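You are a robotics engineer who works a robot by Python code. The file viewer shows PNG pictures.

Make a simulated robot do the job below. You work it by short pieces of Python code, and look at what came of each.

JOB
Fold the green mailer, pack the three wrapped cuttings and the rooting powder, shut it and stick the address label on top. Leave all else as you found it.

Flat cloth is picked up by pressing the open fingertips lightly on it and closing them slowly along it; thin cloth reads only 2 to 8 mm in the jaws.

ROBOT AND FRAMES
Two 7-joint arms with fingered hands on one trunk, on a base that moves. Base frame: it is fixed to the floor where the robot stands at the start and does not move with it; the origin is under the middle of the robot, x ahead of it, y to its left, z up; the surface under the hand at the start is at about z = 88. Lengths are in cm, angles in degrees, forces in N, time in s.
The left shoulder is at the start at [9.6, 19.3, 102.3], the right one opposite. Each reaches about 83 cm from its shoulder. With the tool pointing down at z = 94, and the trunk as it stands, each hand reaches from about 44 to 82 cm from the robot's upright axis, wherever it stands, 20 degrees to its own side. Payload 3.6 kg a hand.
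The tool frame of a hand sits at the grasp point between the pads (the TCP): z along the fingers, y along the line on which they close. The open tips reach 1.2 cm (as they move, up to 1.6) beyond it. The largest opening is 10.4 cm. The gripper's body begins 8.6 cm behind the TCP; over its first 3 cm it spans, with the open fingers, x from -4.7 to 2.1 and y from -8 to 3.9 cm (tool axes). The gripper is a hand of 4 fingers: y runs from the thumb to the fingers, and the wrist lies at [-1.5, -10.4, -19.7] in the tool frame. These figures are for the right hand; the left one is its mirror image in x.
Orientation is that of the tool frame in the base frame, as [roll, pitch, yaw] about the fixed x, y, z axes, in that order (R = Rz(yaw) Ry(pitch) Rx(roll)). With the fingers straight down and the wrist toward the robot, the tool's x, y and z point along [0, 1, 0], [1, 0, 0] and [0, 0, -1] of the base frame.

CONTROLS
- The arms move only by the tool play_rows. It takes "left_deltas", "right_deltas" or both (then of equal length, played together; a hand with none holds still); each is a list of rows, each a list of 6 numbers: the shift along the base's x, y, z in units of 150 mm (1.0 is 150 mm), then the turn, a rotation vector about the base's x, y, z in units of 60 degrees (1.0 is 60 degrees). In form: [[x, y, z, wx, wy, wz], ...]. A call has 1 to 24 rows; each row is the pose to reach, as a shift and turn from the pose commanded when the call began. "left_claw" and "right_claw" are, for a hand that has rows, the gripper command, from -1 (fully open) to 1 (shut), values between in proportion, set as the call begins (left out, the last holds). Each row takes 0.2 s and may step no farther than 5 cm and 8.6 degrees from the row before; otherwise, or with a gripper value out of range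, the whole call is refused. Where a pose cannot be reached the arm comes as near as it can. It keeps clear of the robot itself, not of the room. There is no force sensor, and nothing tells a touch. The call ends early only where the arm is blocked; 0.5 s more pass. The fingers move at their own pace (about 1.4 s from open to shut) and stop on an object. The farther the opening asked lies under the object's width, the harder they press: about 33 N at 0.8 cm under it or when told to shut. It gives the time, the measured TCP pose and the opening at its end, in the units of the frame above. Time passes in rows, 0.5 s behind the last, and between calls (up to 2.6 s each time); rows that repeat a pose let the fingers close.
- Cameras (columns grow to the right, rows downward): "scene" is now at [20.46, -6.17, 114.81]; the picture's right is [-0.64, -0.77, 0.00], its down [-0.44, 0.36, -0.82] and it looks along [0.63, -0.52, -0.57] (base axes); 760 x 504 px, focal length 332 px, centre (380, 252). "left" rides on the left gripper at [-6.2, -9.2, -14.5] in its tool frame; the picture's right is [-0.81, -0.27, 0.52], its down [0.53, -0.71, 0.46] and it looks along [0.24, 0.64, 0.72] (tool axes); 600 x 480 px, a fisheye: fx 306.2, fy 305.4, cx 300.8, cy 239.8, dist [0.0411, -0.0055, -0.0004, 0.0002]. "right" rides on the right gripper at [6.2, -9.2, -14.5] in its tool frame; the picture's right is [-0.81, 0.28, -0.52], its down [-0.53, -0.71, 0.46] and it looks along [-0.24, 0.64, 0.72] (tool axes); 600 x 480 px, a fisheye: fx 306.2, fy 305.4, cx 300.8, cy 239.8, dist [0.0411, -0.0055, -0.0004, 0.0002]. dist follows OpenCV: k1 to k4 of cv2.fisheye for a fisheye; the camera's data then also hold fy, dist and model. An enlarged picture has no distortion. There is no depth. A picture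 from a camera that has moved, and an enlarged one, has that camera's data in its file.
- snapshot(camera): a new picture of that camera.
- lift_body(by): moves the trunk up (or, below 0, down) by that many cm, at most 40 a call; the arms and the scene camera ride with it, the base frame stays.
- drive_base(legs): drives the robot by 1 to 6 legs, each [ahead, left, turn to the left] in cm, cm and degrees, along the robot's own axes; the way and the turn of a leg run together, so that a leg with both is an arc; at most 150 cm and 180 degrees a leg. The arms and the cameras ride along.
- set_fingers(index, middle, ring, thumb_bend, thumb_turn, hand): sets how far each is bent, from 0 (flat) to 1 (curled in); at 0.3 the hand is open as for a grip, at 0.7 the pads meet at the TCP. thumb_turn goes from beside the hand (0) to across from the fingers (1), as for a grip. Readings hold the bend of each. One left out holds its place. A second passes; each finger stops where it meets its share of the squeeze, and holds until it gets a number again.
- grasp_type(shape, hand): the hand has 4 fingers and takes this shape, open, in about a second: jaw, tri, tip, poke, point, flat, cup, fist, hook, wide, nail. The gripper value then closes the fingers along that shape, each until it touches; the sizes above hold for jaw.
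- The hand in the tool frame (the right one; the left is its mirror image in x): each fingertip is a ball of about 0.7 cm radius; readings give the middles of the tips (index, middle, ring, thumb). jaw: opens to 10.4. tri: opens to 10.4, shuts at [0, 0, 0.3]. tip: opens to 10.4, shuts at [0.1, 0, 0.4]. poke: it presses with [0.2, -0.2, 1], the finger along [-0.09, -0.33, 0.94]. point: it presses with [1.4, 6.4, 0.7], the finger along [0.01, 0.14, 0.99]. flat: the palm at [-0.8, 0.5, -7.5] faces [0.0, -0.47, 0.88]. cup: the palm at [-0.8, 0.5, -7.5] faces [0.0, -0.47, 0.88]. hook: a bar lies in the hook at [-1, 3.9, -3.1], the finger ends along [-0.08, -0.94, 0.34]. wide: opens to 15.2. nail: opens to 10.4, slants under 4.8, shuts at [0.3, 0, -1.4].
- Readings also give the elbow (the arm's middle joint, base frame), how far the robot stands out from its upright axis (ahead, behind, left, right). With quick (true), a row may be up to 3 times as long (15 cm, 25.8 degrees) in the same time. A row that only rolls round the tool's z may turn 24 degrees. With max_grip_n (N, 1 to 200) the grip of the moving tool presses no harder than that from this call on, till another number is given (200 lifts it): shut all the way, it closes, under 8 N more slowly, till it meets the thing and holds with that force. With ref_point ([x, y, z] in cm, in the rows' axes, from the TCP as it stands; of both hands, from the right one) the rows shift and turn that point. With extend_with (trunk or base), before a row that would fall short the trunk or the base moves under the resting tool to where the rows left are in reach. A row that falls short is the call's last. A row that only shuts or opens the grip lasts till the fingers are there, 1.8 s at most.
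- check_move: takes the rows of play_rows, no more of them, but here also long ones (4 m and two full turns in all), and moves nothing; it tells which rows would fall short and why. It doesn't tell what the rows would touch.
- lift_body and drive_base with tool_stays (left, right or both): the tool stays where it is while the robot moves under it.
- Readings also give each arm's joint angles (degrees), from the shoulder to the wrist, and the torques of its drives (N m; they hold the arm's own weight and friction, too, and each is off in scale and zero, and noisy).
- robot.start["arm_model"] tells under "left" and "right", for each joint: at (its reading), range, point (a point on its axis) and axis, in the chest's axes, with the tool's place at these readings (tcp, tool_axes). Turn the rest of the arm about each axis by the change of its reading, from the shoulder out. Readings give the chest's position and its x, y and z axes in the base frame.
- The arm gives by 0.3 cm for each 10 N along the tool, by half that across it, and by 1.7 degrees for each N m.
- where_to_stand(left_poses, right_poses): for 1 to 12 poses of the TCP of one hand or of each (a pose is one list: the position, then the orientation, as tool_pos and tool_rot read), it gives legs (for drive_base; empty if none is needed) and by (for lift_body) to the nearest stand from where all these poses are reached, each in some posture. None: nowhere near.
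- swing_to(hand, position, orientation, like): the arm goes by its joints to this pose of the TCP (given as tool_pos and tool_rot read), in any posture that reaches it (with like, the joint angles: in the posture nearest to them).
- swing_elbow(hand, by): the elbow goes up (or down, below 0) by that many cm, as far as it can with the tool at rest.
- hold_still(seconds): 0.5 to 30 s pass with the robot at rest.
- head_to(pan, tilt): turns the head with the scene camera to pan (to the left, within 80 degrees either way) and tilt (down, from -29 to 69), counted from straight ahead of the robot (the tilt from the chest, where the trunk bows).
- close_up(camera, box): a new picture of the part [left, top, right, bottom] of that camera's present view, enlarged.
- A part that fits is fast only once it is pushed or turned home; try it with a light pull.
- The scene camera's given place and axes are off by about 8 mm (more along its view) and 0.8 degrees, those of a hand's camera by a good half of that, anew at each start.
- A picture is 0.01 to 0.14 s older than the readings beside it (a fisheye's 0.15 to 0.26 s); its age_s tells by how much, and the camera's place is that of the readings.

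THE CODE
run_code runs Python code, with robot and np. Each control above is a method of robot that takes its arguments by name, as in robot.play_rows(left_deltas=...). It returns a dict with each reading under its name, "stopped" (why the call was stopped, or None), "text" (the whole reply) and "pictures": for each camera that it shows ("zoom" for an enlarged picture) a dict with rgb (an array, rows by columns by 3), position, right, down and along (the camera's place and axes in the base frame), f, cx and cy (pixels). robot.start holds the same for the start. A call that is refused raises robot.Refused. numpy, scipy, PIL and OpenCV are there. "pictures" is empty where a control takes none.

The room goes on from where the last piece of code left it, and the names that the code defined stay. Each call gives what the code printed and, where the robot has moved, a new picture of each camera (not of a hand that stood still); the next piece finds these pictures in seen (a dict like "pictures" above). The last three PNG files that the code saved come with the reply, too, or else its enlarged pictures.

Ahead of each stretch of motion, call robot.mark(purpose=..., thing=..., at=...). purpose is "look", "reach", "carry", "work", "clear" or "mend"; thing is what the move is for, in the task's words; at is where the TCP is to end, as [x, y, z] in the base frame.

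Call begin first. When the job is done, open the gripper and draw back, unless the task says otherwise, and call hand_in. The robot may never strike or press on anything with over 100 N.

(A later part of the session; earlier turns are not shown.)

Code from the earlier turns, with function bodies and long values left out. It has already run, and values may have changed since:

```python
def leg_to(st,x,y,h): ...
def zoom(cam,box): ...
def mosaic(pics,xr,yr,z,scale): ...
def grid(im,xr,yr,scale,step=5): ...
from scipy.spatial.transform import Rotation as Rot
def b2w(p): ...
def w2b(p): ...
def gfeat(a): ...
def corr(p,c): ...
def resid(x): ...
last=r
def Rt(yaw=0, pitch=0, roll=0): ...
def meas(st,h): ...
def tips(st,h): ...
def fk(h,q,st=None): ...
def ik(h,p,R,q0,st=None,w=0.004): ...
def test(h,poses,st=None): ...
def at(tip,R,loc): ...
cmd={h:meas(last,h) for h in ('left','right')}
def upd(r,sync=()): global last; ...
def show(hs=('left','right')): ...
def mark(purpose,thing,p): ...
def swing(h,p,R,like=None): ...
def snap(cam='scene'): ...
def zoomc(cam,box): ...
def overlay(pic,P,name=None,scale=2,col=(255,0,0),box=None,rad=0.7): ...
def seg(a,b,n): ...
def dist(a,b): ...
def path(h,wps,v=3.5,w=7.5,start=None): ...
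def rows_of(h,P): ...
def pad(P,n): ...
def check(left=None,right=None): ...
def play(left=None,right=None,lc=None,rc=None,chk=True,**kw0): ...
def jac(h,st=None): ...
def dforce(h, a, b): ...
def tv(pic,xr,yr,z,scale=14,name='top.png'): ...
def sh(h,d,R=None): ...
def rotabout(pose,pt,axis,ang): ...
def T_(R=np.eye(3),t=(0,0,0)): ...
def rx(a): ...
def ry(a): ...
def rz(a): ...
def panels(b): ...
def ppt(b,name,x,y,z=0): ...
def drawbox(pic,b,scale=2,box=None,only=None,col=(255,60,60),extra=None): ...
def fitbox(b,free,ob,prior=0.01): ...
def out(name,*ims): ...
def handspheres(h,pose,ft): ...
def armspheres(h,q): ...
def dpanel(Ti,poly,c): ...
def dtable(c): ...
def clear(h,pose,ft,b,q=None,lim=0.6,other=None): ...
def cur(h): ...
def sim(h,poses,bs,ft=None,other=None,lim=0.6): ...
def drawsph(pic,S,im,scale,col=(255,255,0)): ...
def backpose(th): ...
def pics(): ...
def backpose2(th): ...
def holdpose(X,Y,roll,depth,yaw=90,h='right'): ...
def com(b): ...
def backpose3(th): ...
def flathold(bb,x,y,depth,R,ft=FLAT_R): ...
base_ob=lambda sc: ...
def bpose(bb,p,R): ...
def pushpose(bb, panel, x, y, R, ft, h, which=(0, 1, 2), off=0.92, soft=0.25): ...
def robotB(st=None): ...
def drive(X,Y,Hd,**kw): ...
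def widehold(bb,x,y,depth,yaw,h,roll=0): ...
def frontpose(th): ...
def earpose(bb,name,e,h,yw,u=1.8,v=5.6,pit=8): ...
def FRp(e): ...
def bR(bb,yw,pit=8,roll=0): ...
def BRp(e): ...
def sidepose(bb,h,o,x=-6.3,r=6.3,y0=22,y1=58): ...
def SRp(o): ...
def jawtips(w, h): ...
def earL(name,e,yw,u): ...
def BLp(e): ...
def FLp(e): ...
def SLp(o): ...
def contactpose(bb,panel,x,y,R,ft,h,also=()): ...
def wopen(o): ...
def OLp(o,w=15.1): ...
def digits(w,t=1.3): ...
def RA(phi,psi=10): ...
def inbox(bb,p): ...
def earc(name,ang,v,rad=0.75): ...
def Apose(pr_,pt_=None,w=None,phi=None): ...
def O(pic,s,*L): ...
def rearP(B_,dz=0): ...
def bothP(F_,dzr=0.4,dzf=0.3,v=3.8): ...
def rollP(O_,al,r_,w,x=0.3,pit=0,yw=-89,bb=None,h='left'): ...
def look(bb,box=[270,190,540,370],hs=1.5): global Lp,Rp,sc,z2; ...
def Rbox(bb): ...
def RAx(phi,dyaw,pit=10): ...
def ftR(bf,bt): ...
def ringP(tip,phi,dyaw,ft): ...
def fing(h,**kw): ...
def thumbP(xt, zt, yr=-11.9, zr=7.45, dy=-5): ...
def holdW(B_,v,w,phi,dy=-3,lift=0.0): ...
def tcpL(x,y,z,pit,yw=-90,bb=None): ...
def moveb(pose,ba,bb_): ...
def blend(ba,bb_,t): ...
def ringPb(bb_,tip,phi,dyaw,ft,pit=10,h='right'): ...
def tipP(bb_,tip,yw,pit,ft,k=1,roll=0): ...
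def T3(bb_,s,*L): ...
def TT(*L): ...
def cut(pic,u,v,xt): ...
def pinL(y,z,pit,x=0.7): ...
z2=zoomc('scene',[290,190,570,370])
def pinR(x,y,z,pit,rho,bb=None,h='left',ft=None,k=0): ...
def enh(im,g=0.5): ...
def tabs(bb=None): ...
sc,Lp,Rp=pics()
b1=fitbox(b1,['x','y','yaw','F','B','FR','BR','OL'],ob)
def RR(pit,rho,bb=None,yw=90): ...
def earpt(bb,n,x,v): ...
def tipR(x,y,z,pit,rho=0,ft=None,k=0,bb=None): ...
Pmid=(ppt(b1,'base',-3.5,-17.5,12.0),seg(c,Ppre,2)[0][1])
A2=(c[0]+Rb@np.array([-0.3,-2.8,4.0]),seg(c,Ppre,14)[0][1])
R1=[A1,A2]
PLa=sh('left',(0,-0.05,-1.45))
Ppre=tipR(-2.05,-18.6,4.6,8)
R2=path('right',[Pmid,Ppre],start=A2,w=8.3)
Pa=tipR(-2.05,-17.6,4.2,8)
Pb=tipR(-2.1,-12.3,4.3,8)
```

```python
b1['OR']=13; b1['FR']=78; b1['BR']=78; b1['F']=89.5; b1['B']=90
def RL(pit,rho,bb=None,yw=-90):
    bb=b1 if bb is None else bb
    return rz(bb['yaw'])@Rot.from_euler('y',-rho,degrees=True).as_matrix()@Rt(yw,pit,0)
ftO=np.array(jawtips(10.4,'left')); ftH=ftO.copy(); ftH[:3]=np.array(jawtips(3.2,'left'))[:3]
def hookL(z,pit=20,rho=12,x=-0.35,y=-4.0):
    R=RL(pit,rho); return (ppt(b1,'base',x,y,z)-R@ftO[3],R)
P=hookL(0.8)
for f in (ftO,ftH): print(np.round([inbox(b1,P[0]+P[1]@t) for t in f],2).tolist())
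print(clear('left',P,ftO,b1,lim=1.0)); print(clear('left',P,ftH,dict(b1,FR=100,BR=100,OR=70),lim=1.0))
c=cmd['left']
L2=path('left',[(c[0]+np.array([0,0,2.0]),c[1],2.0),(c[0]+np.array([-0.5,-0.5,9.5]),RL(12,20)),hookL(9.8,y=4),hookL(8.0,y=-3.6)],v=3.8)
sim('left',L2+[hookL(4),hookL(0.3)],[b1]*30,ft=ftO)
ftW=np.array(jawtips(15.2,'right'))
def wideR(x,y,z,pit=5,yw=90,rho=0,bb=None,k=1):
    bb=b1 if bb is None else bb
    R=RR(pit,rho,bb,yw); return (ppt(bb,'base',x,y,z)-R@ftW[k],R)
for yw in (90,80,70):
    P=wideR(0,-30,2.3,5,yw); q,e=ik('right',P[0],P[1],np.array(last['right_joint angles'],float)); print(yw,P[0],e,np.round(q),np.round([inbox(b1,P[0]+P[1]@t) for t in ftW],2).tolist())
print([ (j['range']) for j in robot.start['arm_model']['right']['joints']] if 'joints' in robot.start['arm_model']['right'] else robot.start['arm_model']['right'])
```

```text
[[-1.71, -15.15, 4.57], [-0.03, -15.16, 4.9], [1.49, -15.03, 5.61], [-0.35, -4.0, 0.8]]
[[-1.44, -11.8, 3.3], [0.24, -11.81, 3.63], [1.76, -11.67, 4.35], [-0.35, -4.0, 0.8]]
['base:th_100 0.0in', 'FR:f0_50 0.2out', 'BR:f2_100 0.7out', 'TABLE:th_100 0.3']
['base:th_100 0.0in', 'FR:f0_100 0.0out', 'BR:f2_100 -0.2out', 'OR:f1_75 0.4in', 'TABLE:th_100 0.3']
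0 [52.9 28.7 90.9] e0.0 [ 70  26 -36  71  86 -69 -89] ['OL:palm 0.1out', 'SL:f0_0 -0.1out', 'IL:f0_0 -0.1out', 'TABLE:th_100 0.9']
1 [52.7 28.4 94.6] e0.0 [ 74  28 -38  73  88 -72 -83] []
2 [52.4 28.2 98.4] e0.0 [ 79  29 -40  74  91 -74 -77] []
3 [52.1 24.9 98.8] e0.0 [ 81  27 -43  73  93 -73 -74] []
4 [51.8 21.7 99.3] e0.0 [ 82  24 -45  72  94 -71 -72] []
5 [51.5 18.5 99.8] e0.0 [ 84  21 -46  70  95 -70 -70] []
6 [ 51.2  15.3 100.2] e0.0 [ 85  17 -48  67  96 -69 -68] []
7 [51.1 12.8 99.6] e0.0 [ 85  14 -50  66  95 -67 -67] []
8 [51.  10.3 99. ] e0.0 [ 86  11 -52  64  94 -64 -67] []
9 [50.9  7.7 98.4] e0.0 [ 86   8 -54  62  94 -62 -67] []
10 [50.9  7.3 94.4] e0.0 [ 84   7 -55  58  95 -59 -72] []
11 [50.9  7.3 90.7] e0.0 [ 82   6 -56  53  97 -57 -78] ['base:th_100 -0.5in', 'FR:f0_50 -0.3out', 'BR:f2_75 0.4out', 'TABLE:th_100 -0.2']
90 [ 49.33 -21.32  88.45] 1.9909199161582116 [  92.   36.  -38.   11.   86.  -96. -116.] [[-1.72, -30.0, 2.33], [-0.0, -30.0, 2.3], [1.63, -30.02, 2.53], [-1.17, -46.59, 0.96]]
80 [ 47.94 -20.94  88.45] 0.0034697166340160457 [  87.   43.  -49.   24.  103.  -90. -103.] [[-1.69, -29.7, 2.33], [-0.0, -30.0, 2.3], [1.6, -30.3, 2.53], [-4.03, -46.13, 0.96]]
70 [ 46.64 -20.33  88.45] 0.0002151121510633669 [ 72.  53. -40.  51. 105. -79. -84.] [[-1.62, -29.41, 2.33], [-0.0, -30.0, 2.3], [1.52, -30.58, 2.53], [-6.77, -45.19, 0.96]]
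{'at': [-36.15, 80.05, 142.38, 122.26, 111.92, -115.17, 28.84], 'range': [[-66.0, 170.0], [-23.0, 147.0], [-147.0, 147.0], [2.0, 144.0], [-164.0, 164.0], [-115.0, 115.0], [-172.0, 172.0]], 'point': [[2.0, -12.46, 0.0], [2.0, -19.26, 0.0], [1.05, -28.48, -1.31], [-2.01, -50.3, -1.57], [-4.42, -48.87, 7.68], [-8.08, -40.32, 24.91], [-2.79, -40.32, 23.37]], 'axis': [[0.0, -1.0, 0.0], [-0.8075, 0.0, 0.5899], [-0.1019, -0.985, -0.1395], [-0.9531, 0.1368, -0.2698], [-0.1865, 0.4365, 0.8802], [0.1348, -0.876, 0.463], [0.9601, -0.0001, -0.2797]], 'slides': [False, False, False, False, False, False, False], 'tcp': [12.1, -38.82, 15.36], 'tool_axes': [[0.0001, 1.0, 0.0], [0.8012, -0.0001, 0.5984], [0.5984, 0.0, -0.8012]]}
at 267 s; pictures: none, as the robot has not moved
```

```python
Pq=tipR(-2.1,-17.2,4.8,8)
W3=wideR(0,-30.2,2.3,4,72)
mark('reach','right side flap of the mailer',W3[0])
play(right=seg(cmd['right'],Pq,4))
R2=path('right',[wideR(0,-19.5,8.0,5,82),wideR(0,-29.6,6.5,4,72),W3+(2.2,)],v=3.2)
c=cmd['left']
L2=path('left',[(c[0]+np.array([0,0,2.0]),c[1],2.0),(c[0]+np.array([-0.5,-0.5,9.5]),RL(12,20)),hookL(9.8,y=4),hookL(7.0,y=-3.9)],v=3.8)
print(len(R2),len(L2))
play(left=L2,right=R2,lc=1-2*10.4/15.2,rc=-1)
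show()
for h in ('left','right'): print(h,np.round([inbox(b1,p) for p in tips(last,h)],2).tolist())
look(b1,box=[300,190,570,370])
```

```text
9 10
left tcp [50.99  7.41 97.35] dev [ 0.11 -0.02 -0.07] rot dev [-0.1   0.    0.27] w 10.4 bend [0.3, 0.3, 0.3, 0.3, 0.97]
   tips [[49.9, 2.0, 98.9], [51.5, 1.7, 99.2], [53.1, 1.7, 99.9], [51.7, 12.9, 95.1]]
   q [80.4, 3.4, -41.0, 61.4, 81.7, -68.6, -67.4] tau [19.17, -2.03, 4.39, 4.51, 0.69, 0.4, -0.14] elbow [ 25.24  38.4  106.61]
right tcp [ 47.14 -20.79  88.65] dev [ 0.27 -0.09  0.06] rot dev [ 0.29  0.21 -0.11] w 15.17 bend [0.14, 0.16, 0.13, 0.0, 1.0]
   tips [[49.4, -13.0, 90.7], [51.1, -13.5, 90.6], [52.7, -14.0, 90.9], [44.3, -28.7, 89.5]]
   q [74.8, 51.0, -39.0, 46.8, 101.5, -82.9, -85.9] tau [14.32, 7.15, 5.41, 2.94, 0.69, 0.01, 0.01] elbow [ 16.96 -23.59 110.64]
left [[-1.56, -14.89, 10.7], [0.07, -15.09, 10.95], [1.64, -14.99, 11.72], [-0.17, -3.84, 6.92]]
right [[-1.42, -29.88, 2.44], [0.33, -30.24, 2.38], [1.9, -30.74, 2.65], [-5.84, -45.75, 1.32]]
at 272 s; pictures: scene, right, left, a.png, b.png
```

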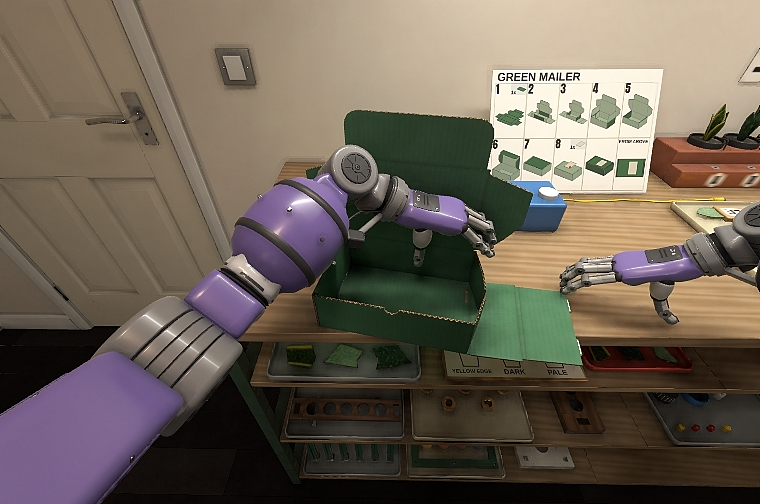

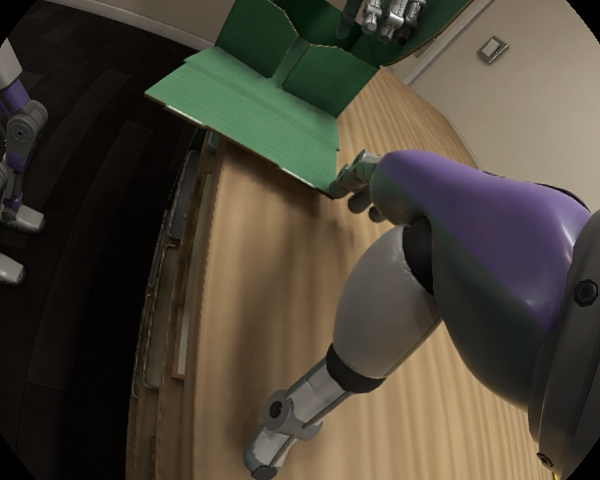

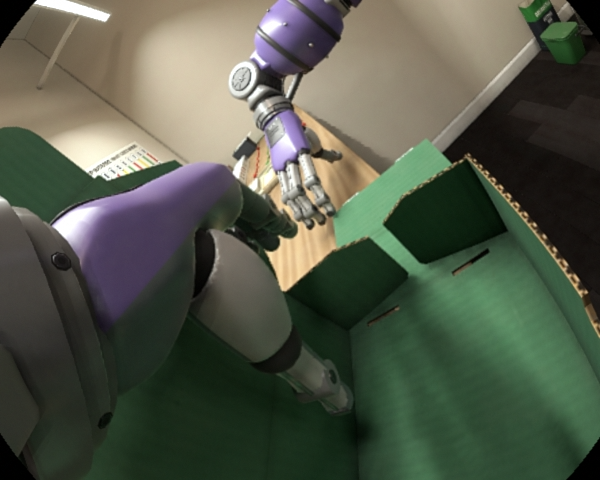

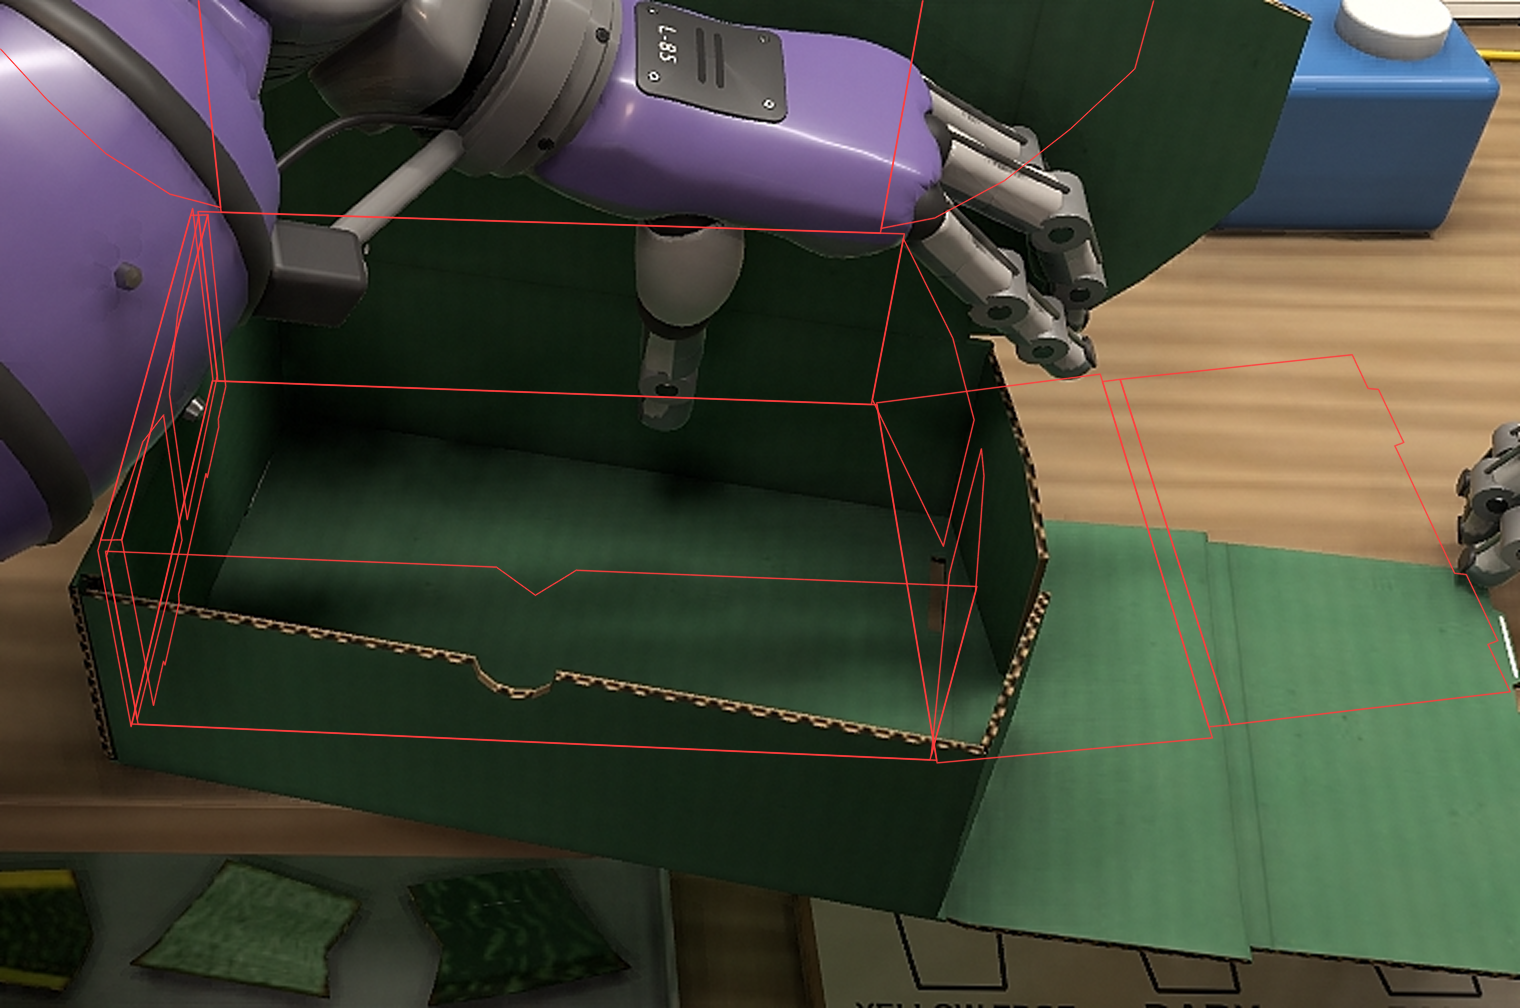

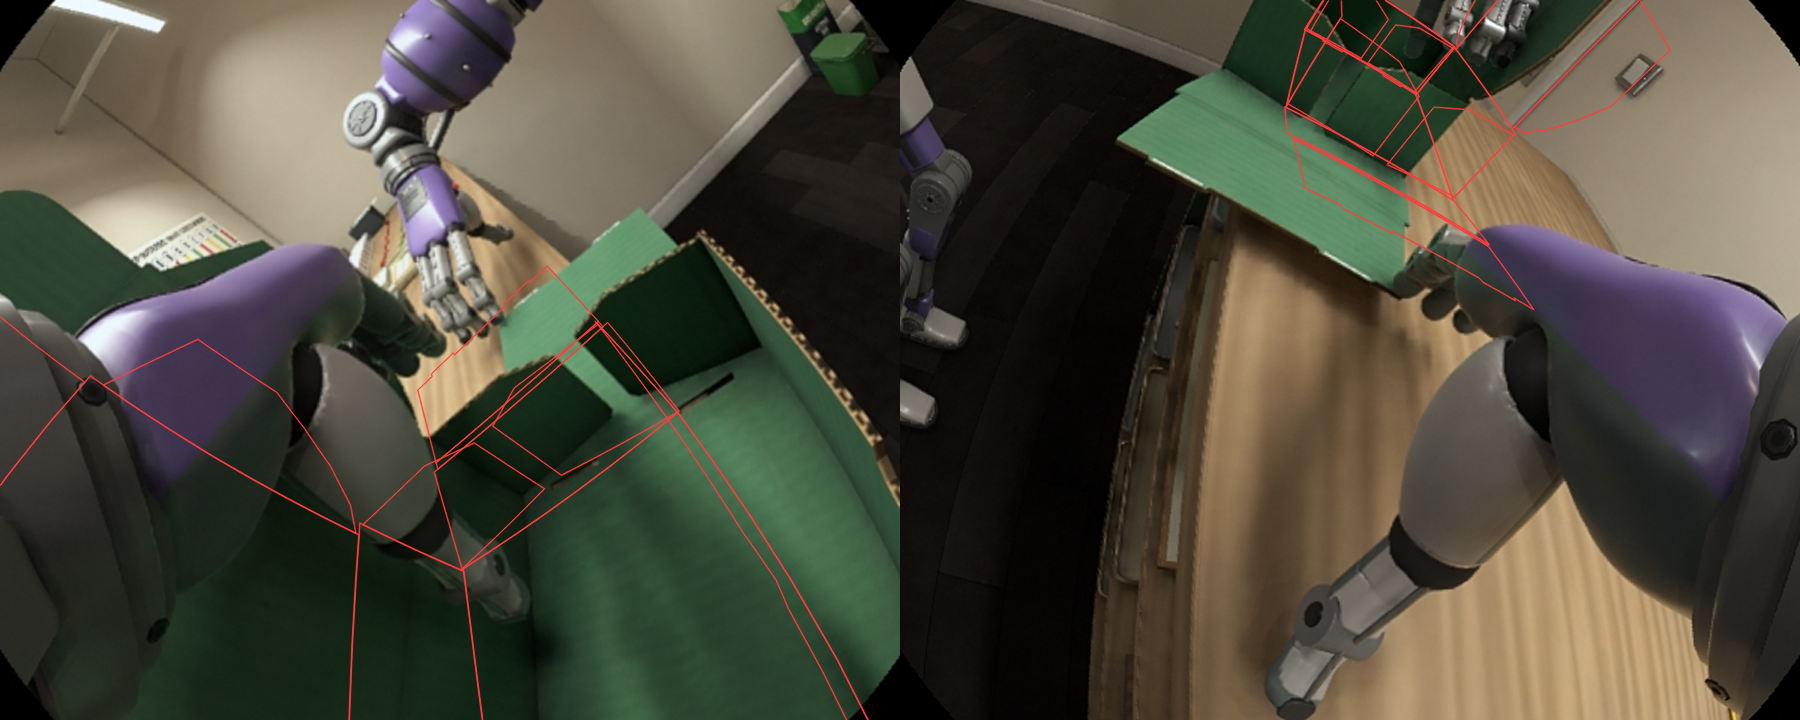

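```python
ob=O(z2,2,('base',-7.9,12.2,114,756),('base',-7.9,-12.2,945,915),('base',7.9,-12.0,955,517),('F',-7.8,12,88,592),('F',-7.8,-12,985,750),('B',7.8,-12,990,343),('FR',-6.05,-7.4,1046,597),('BR',6.05,-7.4,1043,556),('OL',-8,7.85,73,587),('OR',-8,-7.85,1251,958),('OR',8,-7.85,1207,533))
ob+=O(Lp,1.5,('F',-7.8,-12,700,232),('base',-7.9,-12,763,347),('FR',-0.3,-7.4,632,395),('BR',0.3,-7.4,612,413),('BR',6.05,-7.4,553,355),('FR',-6.05,-7.4,577,335),('B',7.8,-12,428,437),('IR',-7.35,-7.65,641,209))
ob+=O(Rp,1.5,('IR',-7.35,-7.65,1117-900,139),('IR',7.35,-7.65,1402-900,296),('OR',-8,-7.85,1177-900,92))
b2=fitbox(dict(b1,x=48,yaw=-12),['x','y','yaw','F','B','FR','BR','OR'],ob)
for h in ('left','right'): print(h,np.round([inbox(b2,p) for p in tips(last,h)],2).tolist())
b3=fitbox(b2,['x','y','z','tilt','roll','yaw','F','B','FR','BR','OR'],ob)
out('a.png',drawbox(z2,b2,2)); out('b.png',drawbox(Lp,b2,1.5),drawbox(Rp,b2,1.5))
print(clear('left',meas(last,'left'),last['left_fingertips'],b2,np.array(last['left_joint angles']),lim=3))
print(clear('right',meas(last,'right'),last['right_fingertips'],b2,np.array(last['right_joint angles']),lim=3))
```

```text
{'x': 48.5, 'y': 15.96, 'yaw': -12.12, 'F': 88.4, 'B': 90.22, 'FR': 75.22, 'BR': 74.98, 'OR': 6.97} res [0.5 0.8 0.6 0.6 0.4 0.8 0.7 0.9 1.2 0.9 0.7 1.  2.1 2.6 2.2 0.3 1.  0.9 1.6 0.3 2.9 0.8]
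left [[4.26, -13.4, 10.7], [5.91, -13.32, 10.95], [7.44, -12.96, 11.72], [3.77, -2.28, 6.92]]
right [[6.94, -28.16, 2.44], [8.72, -28.21, 2.38], [10.35, -28.44, 2.65], [5.26, -44.54, 1.32]]
{'x': 48.53, 'y': 15.96, 'z': 88.18, 'tilt': -0.22, 'roll': -0.65, 'yaw': -12.23, 'F': 88.23, 'B': 90.84, 'FR': 75.35, 'BR': 74.83, 'OR': 5.79} res [0.8 0.5 0.5 1.  0.7 0.3 1.3 0.6 0.8 0.9 0.6 0.3 1.3 1.6 1.9 0.1 2.  1.2 1.3 0.6 2.7 0.6]
['lid:f2_50 0.3in', 'tuck:wrist 2.9in', 'BR:f0_100 2.6out', 'DR:f2_100 -0.3in']
['IR:f0_100 -0.2in', 'TABLE:th_100 0.8']
at 272 s; pictures: a.png, b.png
```

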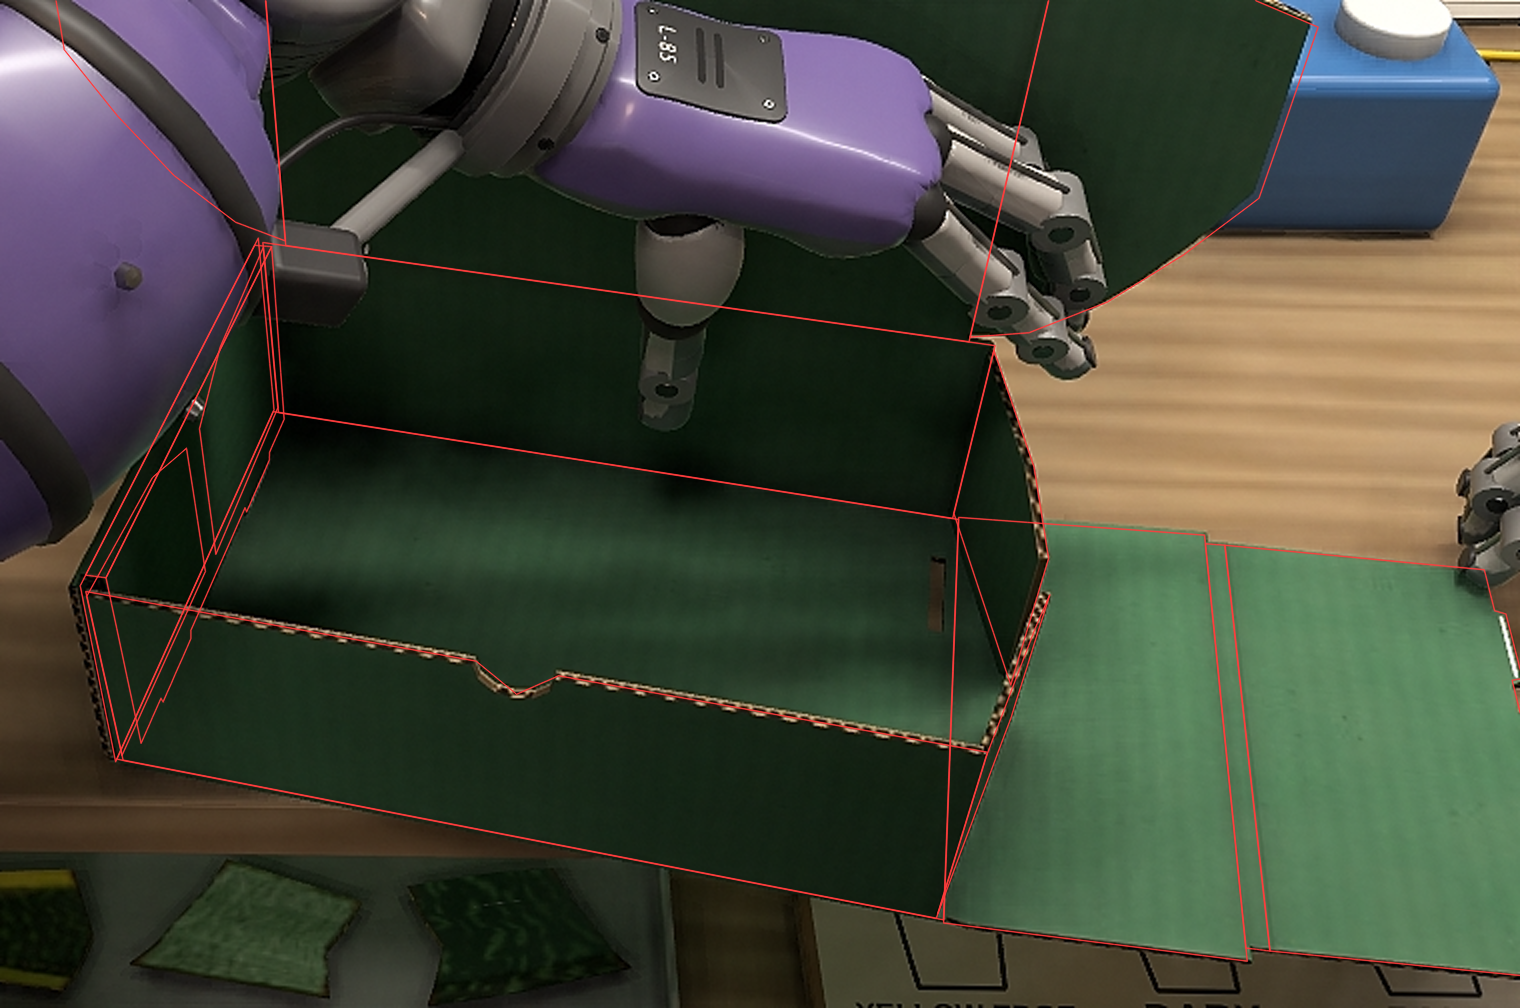

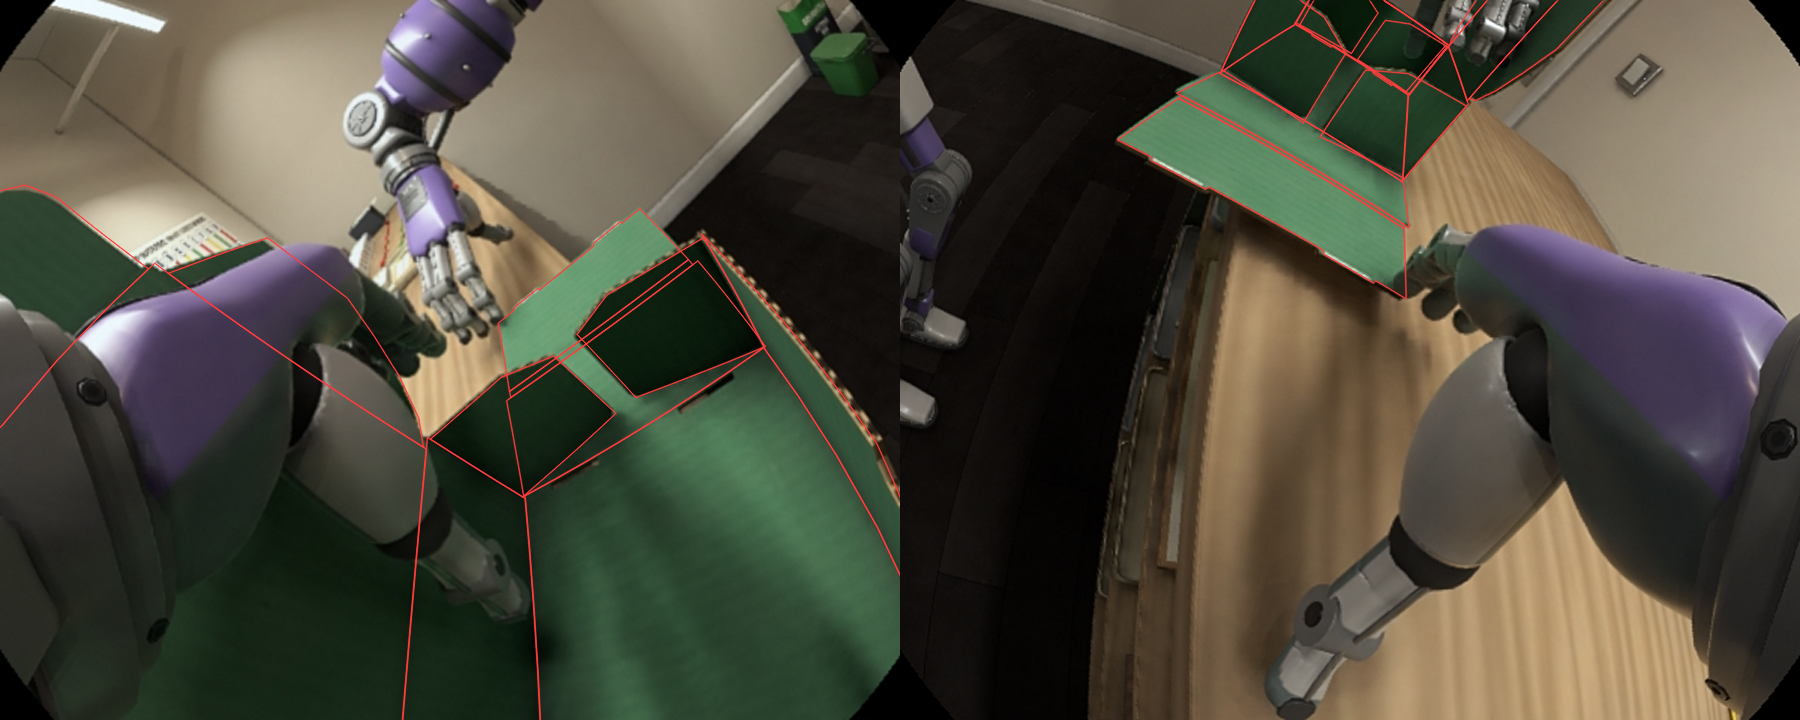

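```python
b1=b2
L2=path('left',[hookL(7.0,y=-4.4),hookL(2.0,y=-4.4,x=-0.5)+(2.6,),hookL(0.25,y=-4.4,x=-0.5)+(0.9,)],v=2.5)
sim('left',L2,[b1]*30,ft=ftO,lim=1.0)
P=L2[-1]
for f in (ftO,ftH): print(np.round([inbox(b1,P[0]+P[1]@t+np.array([0,0,.5])) for t in f],2).tolist())
```

```text
0 [49.1  7.1 97.4] e0.0 [ 81   6 -46  64  87 -68 -68] []
1 [47.4  6.8 97.4] e0.0 [ 82   7 -49  67  91 -68 -68] []
2 [45.7  6.5 97.4] e0.0 [ 82   9 -52  70  94 -68 -69] []
3 [45.6  6.5 94.9] e0.0 [ 81   9 -54  68  95 -66 -72] []
4 [45.5  6.5 92.4] e0.0 [ 79   9 -56  66  96 -64 -75] ['FR:f0_75 0.7out', 'BR:f2_100 0.8out', 'TABLE:th_100 1.5']
5 [45.5  6.5 91.5] e0.0 [ 79   9 -56  65  96 -63 -77] ['base:th_100 0.4in', 'FR:f0_75 0.3out', 'BR:f2_100 0.7out', 'TABLE:th_100 0.6']
6 [45.5  6.5 90.7] e0.0 [ 78   9 -57  64  97 -62 -78] ['base:th_100 -0.5in', 'FR:f0_50 -0.4out', 'BR:f2_75 0.5out', 'TABLE:th_100 -0.3']
[[-1.86, -15.55, 4.52], [-0.18, -15.56, 4.85], [1.34, -15.43, 5.56], [-0.5, -4.4, 0.75]]
[[-1.59, -12.2, 3.25], [0.09, -12.21, 3.58], [1.61, -12.07, 4.3], [-0.5, -4.4, 0.75]]
at 272 s; pictures: none, as the robot has not moved
```

```python
mark('work','right ears of the mailer: hold them folded in',L2[-1][0])
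play(left=L2)
print(np.round([inbox(b1,p) for p in tips(last,'left')],2).tolist())
r=upd(robot.set_fingers(index=0.58,middle=0.58,ring=0.58,hand='left'))
show(('left',))
print(np.round([inbox(b1,p) for p in tips(last,'left')],2).tolist())
look(dict(b1,FR=95,BR=95,OR=8),box=[300,190,600,390])
```

```text
[[-1.91, -15.62, 4.71], [-0.34, -15.6, 4.86], [1.24, -15.5, 5.62], [-0.48, -4.33, 0.87]]
left tcp [45.47  6.4  91.2 ] dev [-0.05 -0.09  0.53] rot dev [ 0.53 -0.32 -0.06] w 10.18 bend [0.33, 0.58, 0.57, 0.34, 0.98]
   tips [[43.3, 1.3, 92.7], [46.0, 3.9, 91.8], [47.5, 3.6, 92.6], [47.2, 11.8, 89.1]]
   q [73.4, 4.2, -44.4, 64.3, 84.7, -70.4, -76.9] tau [13.43, 0.35, 2.19, 2.78, -0.3, -0.03, -0.11] elbow [ 22.88  38.28 103.02]
[[-2.01, -15.38, 4.46], [0.04, -12.32, 3.55], [1.63, -12.33, 4.37], [-0.36, -4.38, 0.92]]
at 275 s; pictures: scene, left, a.png, b.png
```

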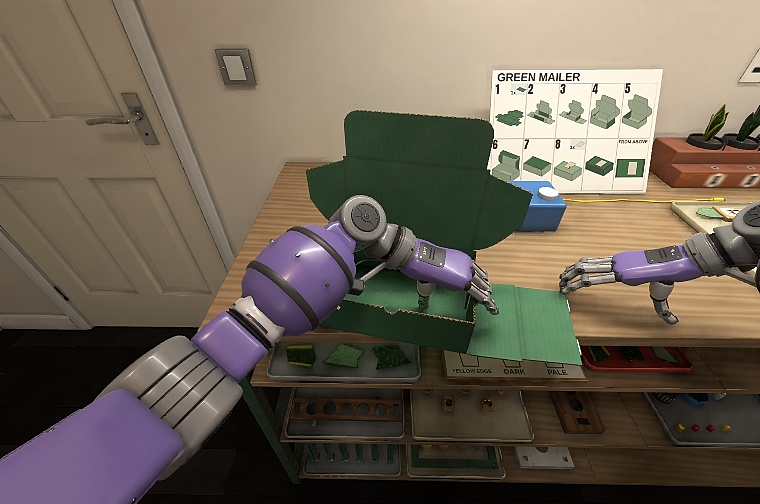

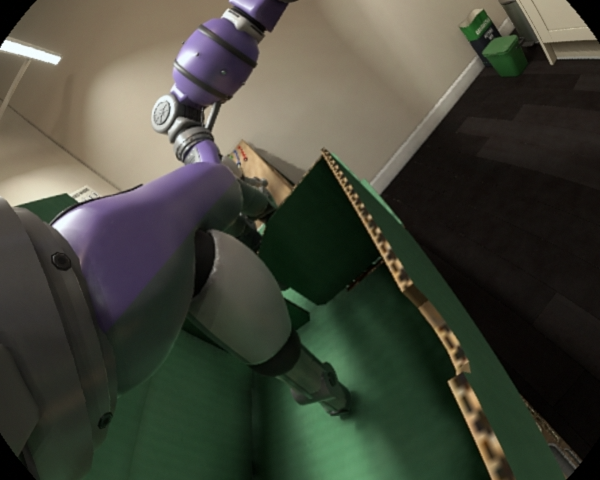

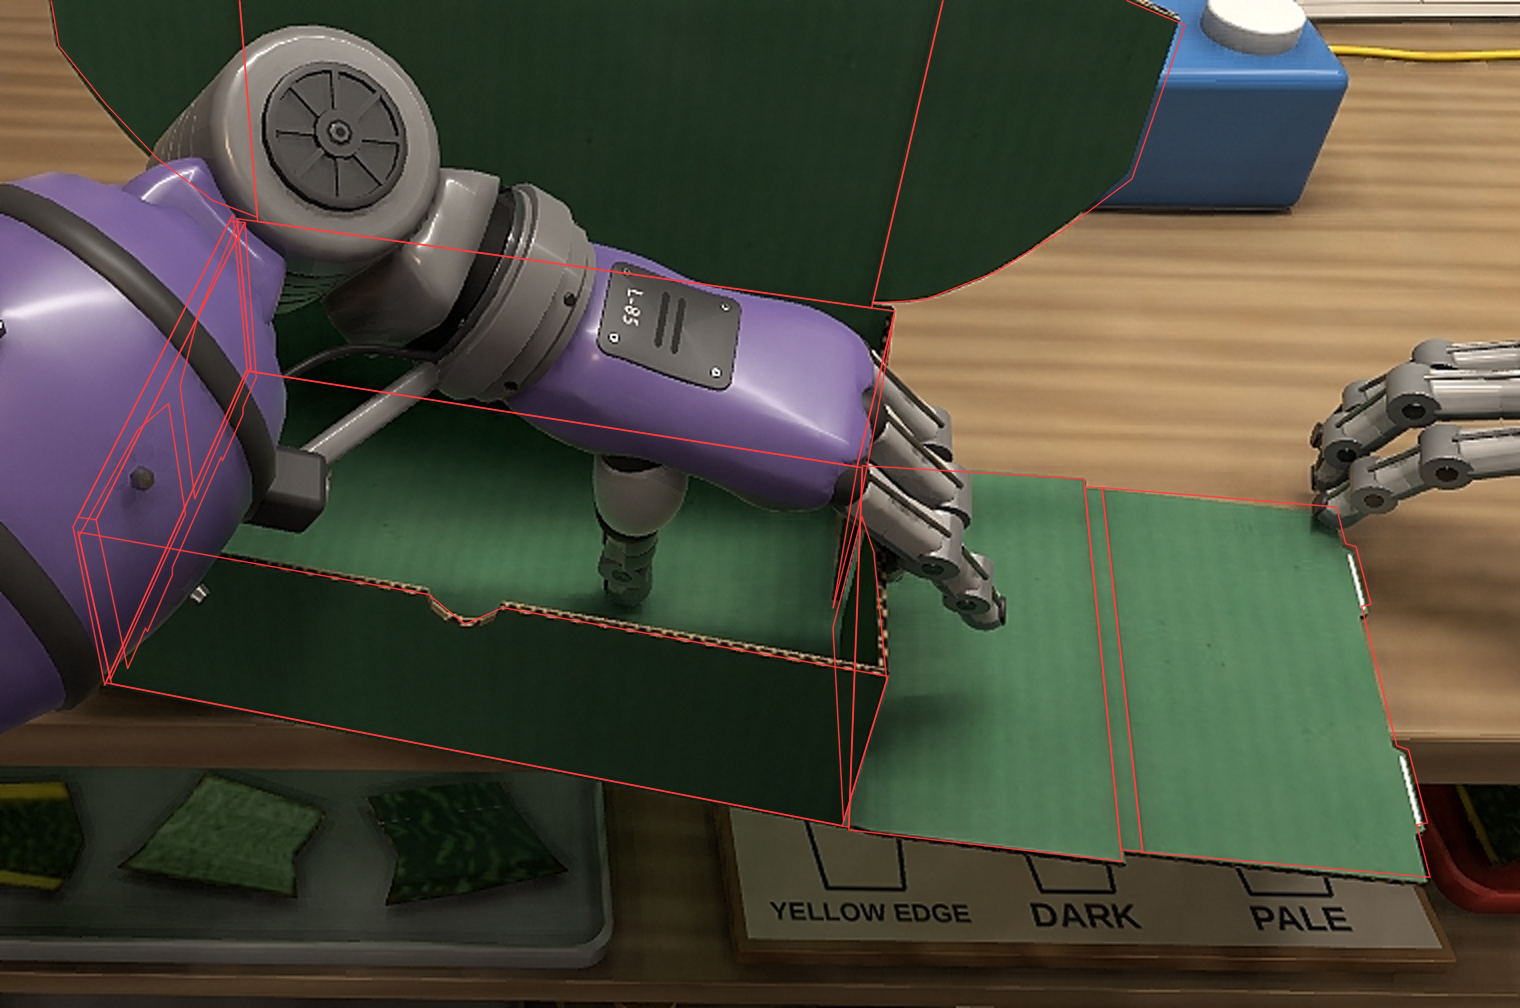

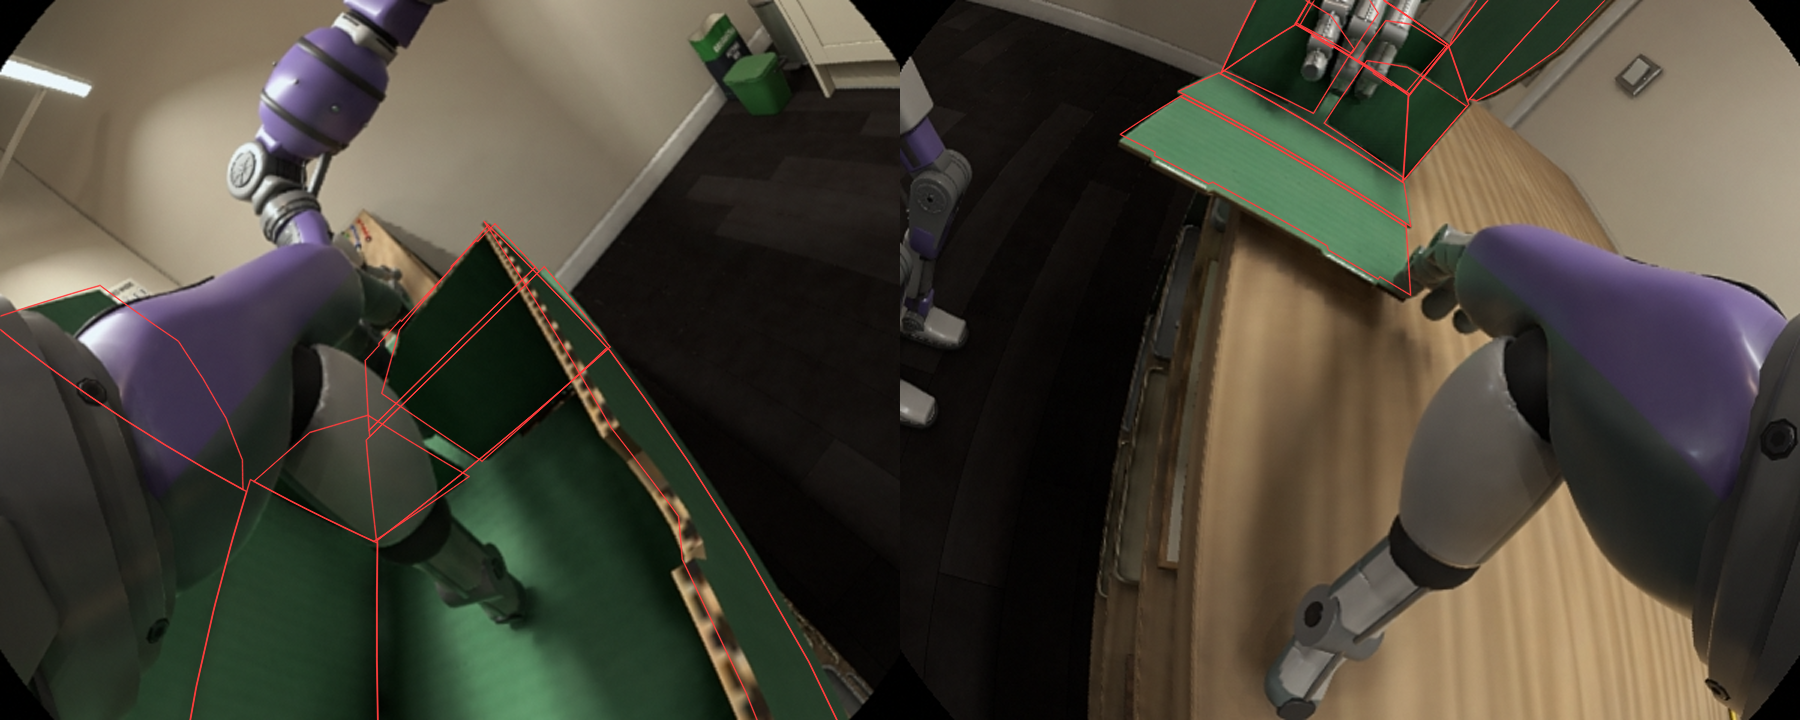

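```python
r=upd(robot.set_fingers(index=0.58,hand='left'))
b1['FR']=95; b1['BR']=95; b1['OR']=13
Wa=wideR(8.5,-30.0,3.0,4,82); Wb=wideR(3.5,-30.2,2.3,4,85); Wc=wideR(0.8,-29.7,2.0,4,85)
R2=path('right',[Wa,Wb,Wc],v=3)
mark('reach','right side flap of the mailer',Wc[0])
play(right=R2)
show()
for h in ('left','right'): print(h,np.round([inbox(b1,p) for p in tips(last,h)],2).tolist())
look(b1,box=[330,190,630,390])
```

```text
left tcp [45.47  6.4  91.2 ] dev [-0.05 -0.09  0.53] rot dev [ 0.53 -0.32 -0.06] w 7.14 bend [0.55, 0.57, 0.57, 0.34, 0.98]
   tips [[44.2, 3.9, 91.6], [45.9, 3.9, 91.8], [47.5, 3.6, 92.6], [47.2, 11.8, 89.1]]
   q [73.3, 4.1, -44.4, 64.1, 84.7, -70.4, -77.1] tau [12.81, 0.35, 2.09, 2.66, -0.35, -0.01, -0.16] elbow [ 23.19  38.46 103.49]
right tcp [ 39.71 -20.77  88.3 ] dev [ 0.15 -0.01  0.01] rot dev [-0.24 -0.45 -0.39] w 15.17 bend [0.14, 0.16, 0.13, 0.0, 1.0]
   tips [[41.5, -12.9, 90.3], [43.3, -13.2, 90.2], [44.8, -13.7, 90.5], [37.3, -28.8, 89.2]]
   q [56.7, 66.0, -35.5, 71.6, 111.7, -75.4, -82.7] tau [11.14, 9.88, 7.48, 1.74, 0.77, -0.01, -0.03] elbow [  9.01 -28.36 111.33]
left [[-1.64, -12.67, 3.36], [-0.02, -12.38, 3.61], [1.63, -12.33, 4.37], [-0.36, -4.38, 0.92]]
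right [[-0.78, -29.66, 2.04], [1.0, -29.63, 2.01], [2.64, -29.77, 2.29], [-1.58, -46.12, 1.01]]
at 278 s; pictures: scene, right, left, a.png, b.png
```

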